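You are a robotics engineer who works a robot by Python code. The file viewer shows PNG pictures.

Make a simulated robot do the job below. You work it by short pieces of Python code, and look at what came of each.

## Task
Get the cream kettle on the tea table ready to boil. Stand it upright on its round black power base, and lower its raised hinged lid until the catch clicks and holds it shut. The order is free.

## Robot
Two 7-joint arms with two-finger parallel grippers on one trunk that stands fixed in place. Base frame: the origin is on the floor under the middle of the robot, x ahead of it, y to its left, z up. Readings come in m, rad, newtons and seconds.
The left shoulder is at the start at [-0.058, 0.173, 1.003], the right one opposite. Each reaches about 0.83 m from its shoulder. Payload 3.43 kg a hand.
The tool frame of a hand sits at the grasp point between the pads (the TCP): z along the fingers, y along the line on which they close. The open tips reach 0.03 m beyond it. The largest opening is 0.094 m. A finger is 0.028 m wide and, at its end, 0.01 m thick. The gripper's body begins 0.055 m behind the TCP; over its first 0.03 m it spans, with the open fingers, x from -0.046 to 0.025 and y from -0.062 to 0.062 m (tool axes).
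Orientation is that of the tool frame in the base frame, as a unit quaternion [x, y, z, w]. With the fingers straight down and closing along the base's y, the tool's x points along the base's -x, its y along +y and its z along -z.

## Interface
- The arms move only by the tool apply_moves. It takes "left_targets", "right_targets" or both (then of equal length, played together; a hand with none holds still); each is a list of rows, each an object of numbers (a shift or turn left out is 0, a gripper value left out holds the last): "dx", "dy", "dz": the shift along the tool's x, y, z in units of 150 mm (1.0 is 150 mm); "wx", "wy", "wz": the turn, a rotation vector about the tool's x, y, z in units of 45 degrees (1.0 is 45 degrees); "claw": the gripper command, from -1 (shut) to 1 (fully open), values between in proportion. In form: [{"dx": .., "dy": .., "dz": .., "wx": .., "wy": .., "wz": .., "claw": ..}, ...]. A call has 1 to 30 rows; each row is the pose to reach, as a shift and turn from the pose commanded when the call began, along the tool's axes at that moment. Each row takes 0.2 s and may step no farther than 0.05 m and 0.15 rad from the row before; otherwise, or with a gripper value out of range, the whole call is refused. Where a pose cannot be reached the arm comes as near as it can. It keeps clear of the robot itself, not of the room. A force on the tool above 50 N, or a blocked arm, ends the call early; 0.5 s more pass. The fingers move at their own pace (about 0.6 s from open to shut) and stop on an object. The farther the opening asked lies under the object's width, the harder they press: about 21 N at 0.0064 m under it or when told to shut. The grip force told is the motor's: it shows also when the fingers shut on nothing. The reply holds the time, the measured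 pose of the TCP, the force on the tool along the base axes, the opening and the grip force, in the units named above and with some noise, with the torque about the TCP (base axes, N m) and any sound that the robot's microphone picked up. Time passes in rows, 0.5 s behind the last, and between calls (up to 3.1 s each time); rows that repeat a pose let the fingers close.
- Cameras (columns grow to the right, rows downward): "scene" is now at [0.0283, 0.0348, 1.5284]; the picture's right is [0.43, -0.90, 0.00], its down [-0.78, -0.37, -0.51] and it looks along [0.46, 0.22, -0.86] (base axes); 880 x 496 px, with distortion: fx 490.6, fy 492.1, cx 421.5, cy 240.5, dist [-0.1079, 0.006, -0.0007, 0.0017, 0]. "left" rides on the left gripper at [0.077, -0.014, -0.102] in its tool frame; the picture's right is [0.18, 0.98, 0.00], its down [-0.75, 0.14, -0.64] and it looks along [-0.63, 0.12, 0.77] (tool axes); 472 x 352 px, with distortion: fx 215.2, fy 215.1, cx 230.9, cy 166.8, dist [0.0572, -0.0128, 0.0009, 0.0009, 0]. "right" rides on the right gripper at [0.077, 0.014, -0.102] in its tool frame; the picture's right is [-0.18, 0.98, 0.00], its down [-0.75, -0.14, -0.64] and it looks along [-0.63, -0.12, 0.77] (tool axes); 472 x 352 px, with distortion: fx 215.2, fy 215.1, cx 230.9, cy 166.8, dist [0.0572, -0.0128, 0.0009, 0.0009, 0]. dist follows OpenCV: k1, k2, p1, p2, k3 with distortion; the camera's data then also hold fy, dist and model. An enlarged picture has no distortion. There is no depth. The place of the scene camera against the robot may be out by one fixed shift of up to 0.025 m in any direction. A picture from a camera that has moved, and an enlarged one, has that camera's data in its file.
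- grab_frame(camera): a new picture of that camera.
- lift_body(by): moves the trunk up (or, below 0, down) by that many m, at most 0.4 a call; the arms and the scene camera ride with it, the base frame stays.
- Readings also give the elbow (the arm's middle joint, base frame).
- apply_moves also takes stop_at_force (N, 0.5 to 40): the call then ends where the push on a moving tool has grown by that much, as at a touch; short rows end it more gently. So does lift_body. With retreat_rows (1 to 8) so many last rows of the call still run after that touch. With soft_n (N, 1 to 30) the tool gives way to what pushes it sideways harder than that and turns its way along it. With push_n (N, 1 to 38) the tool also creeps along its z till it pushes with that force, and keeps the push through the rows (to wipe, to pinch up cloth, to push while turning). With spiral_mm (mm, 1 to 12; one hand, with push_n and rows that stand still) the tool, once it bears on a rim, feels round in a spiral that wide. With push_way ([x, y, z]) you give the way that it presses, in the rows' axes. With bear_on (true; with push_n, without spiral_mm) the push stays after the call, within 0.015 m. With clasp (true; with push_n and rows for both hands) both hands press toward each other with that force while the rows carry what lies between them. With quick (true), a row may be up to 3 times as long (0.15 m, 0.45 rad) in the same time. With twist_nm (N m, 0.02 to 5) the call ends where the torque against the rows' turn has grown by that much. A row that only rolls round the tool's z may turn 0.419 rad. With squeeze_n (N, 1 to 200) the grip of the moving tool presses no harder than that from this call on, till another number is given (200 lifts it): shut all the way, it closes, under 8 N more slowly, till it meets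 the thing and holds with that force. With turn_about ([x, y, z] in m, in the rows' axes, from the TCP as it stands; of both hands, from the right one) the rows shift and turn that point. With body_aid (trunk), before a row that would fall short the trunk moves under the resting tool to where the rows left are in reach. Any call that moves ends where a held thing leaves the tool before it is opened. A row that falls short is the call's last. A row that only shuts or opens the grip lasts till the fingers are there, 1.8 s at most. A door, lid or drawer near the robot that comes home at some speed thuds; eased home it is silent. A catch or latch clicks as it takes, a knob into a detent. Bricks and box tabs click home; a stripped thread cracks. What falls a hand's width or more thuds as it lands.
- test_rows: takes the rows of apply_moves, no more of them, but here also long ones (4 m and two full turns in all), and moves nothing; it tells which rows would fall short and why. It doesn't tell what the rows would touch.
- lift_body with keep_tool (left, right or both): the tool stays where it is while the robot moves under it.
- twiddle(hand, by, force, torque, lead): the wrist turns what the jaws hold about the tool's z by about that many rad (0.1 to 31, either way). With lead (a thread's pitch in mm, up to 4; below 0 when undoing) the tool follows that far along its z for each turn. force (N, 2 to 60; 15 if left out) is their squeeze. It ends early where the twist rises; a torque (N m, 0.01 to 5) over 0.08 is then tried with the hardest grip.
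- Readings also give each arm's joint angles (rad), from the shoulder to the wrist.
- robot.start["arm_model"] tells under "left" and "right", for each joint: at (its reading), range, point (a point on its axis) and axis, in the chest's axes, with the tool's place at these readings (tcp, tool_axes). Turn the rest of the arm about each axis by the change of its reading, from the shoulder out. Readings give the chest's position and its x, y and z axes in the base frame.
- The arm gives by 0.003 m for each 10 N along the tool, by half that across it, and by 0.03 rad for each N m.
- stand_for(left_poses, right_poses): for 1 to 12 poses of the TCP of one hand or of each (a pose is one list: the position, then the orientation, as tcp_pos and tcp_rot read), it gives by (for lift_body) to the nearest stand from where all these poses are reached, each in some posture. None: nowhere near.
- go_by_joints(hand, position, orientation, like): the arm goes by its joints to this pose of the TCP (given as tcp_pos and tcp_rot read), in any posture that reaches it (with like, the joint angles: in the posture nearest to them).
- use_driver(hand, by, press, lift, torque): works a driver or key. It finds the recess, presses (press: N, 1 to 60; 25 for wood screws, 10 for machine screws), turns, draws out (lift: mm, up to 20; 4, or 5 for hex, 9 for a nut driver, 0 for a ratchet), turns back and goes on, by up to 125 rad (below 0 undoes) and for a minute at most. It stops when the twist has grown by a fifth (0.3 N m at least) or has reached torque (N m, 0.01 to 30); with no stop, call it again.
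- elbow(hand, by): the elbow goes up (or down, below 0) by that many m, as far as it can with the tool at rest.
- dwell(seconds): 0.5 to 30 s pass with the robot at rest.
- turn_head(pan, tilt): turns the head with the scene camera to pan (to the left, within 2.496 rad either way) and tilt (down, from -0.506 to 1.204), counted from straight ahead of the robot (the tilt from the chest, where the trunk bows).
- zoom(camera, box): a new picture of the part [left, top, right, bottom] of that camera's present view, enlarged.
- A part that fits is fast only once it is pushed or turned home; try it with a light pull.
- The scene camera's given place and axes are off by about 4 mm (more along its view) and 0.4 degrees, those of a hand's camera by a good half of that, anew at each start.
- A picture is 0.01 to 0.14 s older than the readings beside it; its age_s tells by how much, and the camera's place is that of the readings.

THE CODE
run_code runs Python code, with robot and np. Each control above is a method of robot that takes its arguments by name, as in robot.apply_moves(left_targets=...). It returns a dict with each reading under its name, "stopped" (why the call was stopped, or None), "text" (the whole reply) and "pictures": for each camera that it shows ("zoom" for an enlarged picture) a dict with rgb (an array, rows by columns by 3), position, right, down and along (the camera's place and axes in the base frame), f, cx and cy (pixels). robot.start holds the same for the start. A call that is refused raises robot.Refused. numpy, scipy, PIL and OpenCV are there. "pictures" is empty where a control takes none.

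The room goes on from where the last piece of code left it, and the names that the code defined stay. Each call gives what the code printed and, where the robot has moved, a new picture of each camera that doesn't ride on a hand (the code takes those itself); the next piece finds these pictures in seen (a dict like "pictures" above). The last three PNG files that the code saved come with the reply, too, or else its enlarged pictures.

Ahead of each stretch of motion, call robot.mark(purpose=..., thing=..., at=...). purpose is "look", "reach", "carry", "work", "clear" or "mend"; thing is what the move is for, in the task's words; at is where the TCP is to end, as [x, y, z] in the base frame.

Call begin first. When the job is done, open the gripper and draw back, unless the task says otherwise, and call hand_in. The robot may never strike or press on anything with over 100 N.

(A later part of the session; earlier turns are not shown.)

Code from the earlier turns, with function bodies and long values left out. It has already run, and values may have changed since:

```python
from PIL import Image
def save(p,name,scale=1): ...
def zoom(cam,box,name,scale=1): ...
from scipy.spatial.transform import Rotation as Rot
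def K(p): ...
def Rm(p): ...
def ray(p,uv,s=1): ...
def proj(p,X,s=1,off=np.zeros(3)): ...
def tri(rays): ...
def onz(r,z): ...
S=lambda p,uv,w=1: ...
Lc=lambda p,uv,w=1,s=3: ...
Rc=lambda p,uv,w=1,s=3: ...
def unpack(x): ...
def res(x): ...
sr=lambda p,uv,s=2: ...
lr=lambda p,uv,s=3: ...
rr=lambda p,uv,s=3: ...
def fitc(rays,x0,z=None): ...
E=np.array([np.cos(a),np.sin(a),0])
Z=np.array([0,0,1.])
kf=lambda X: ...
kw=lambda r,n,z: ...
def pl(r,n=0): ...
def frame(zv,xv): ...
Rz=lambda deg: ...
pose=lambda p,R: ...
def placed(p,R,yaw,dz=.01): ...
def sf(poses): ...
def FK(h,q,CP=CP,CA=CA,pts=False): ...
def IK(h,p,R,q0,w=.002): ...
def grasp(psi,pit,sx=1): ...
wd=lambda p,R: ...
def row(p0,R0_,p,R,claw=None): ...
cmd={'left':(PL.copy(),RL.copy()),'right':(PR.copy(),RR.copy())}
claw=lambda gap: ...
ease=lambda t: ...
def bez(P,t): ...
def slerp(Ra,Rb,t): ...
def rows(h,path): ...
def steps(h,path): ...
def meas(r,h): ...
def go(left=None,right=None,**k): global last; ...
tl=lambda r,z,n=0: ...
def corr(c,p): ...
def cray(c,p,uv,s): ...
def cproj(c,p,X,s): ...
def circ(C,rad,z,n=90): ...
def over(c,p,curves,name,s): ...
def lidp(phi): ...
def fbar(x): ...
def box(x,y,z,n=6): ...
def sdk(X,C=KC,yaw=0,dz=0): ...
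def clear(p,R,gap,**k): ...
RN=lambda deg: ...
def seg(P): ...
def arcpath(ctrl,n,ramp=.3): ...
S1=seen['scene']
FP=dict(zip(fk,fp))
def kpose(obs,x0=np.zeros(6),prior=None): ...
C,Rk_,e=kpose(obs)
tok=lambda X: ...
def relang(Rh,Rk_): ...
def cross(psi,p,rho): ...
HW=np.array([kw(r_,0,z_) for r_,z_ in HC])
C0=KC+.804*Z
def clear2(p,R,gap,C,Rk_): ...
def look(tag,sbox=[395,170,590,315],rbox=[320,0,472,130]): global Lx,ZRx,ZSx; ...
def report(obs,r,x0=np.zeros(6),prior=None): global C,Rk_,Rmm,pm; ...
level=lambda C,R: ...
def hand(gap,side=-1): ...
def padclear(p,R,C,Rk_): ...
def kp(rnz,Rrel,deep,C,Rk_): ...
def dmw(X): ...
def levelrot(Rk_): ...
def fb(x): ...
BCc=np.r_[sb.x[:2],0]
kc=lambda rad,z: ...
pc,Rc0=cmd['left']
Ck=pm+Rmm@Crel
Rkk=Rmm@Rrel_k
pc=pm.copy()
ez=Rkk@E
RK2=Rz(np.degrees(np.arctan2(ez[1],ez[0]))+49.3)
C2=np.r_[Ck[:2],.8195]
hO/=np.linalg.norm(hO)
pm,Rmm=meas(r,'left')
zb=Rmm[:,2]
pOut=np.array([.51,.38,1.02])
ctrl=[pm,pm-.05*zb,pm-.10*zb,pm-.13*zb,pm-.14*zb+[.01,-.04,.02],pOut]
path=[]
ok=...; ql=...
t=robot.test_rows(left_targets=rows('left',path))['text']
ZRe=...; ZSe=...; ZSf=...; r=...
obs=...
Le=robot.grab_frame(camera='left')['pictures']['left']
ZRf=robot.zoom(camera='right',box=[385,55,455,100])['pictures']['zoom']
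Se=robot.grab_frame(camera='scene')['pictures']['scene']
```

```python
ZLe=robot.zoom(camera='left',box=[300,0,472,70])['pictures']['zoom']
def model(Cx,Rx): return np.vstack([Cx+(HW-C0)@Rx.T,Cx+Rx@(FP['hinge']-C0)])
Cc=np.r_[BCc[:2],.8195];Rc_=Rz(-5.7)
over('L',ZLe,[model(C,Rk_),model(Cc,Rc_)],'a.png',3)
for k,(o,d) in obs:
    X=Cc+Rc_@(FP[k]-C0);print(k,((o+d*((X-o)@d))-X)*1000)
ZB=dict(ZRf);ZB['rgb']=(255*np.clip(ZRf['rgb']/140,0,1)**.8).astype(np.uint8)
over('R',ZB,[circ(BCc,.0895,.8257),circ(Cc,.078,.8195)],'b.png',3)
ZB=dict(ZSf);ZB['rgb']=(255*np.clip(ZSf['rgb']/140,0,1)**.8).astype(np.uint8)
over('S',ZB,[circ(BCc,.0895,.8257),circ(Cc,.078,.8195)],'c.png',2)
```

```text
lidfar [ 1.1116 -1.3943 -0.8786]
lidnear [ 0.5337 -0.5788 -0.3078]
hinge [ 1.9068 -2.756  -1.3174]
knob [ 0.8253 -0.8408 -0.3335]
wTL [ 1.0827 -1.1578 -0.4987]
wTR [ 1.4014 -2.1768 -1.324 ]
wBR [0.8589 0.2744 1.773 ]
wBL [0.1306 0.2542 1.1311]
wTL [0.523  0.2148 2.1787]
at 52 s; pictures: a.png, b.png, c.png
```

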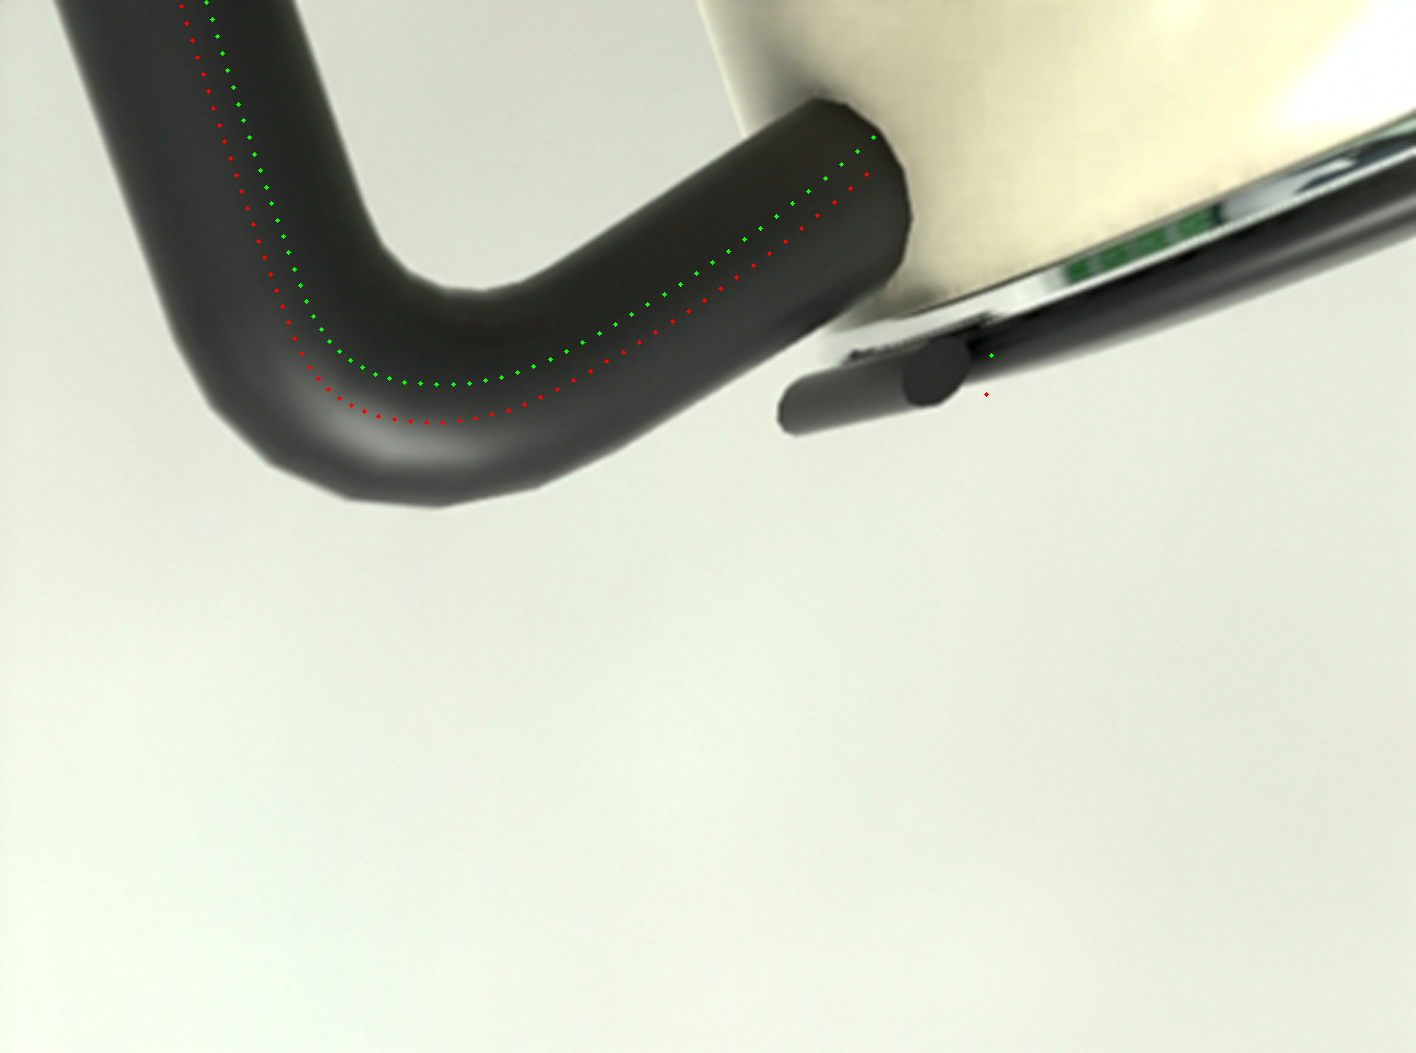

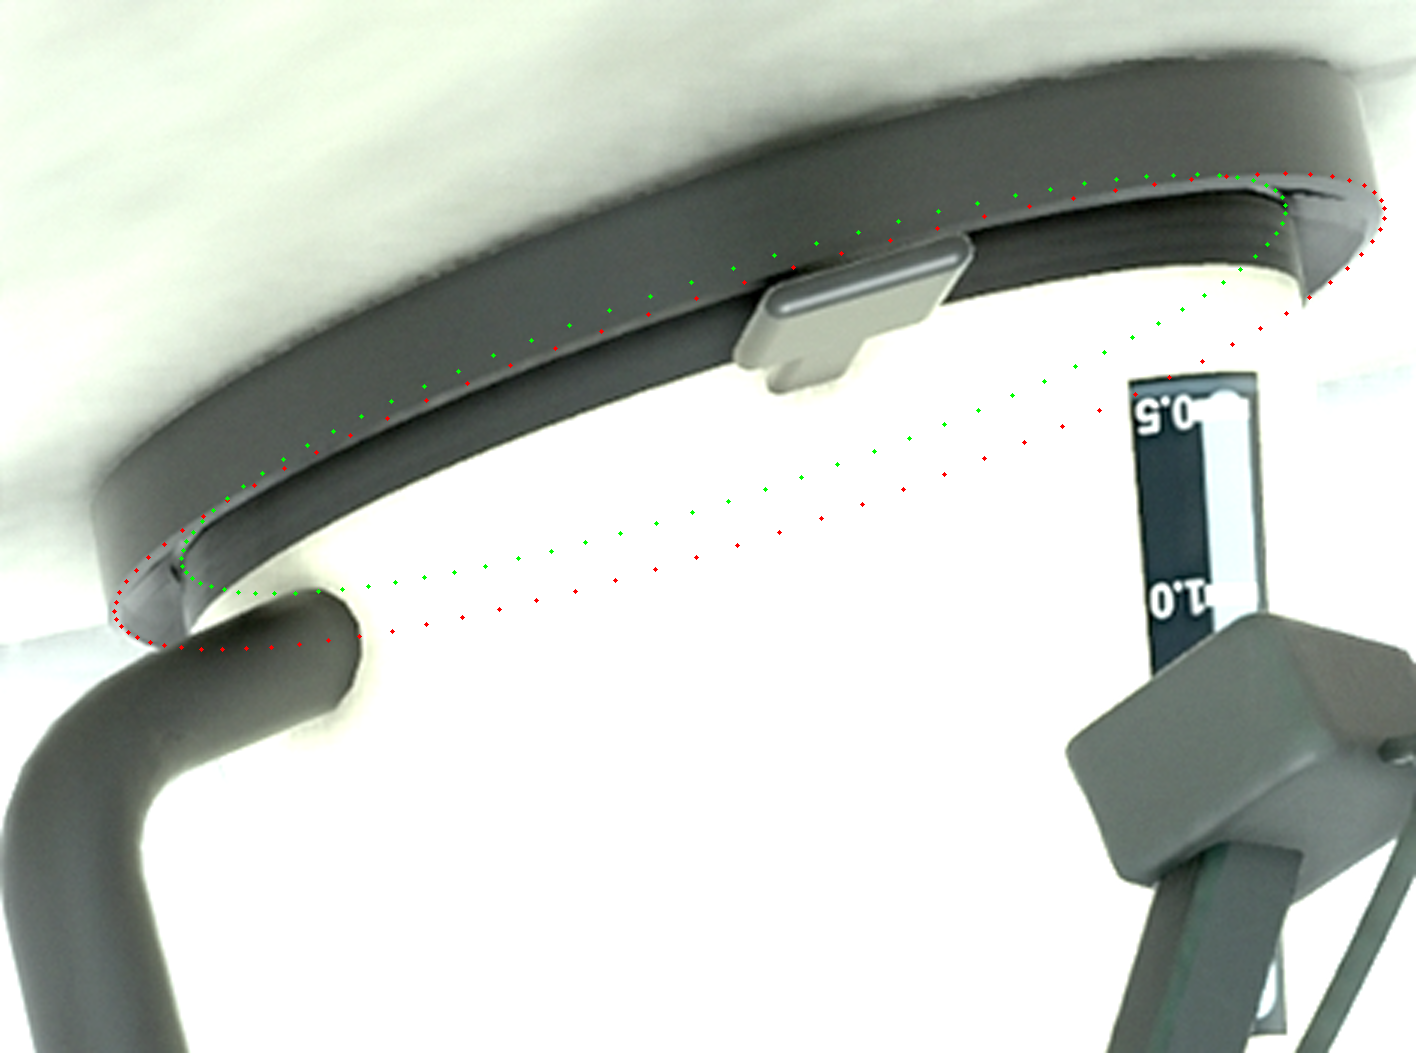

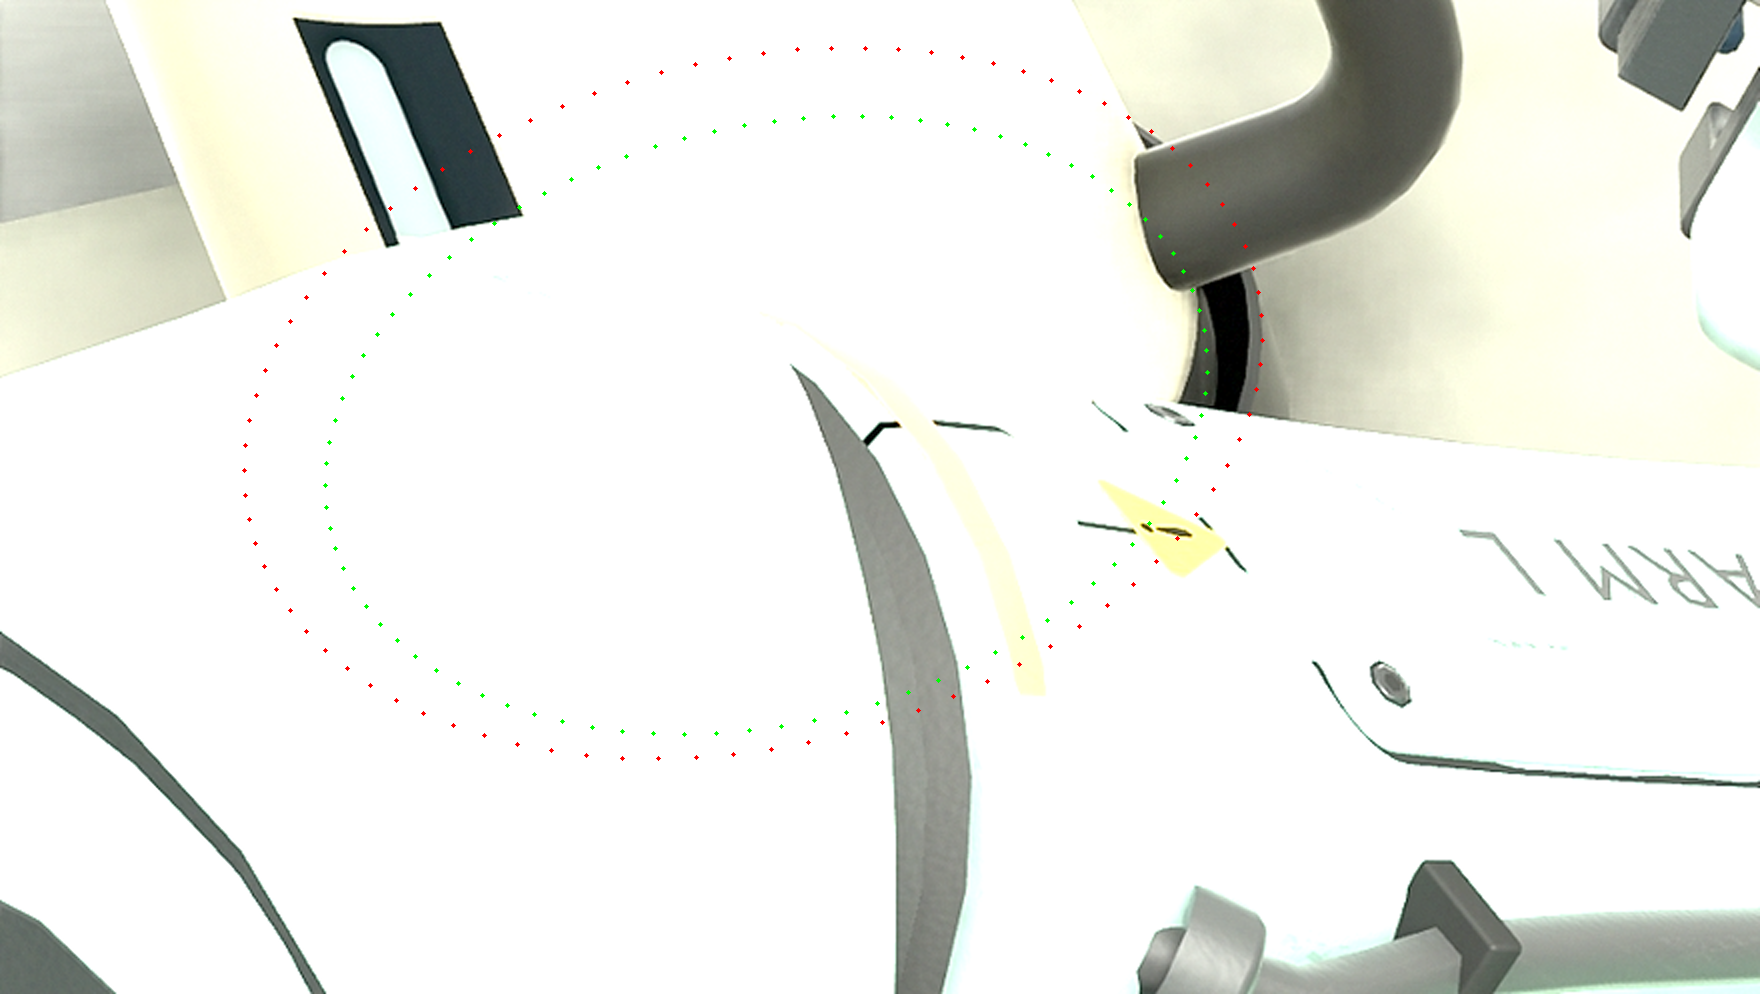

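Request:
hand_in()

```text
Handed in.
```

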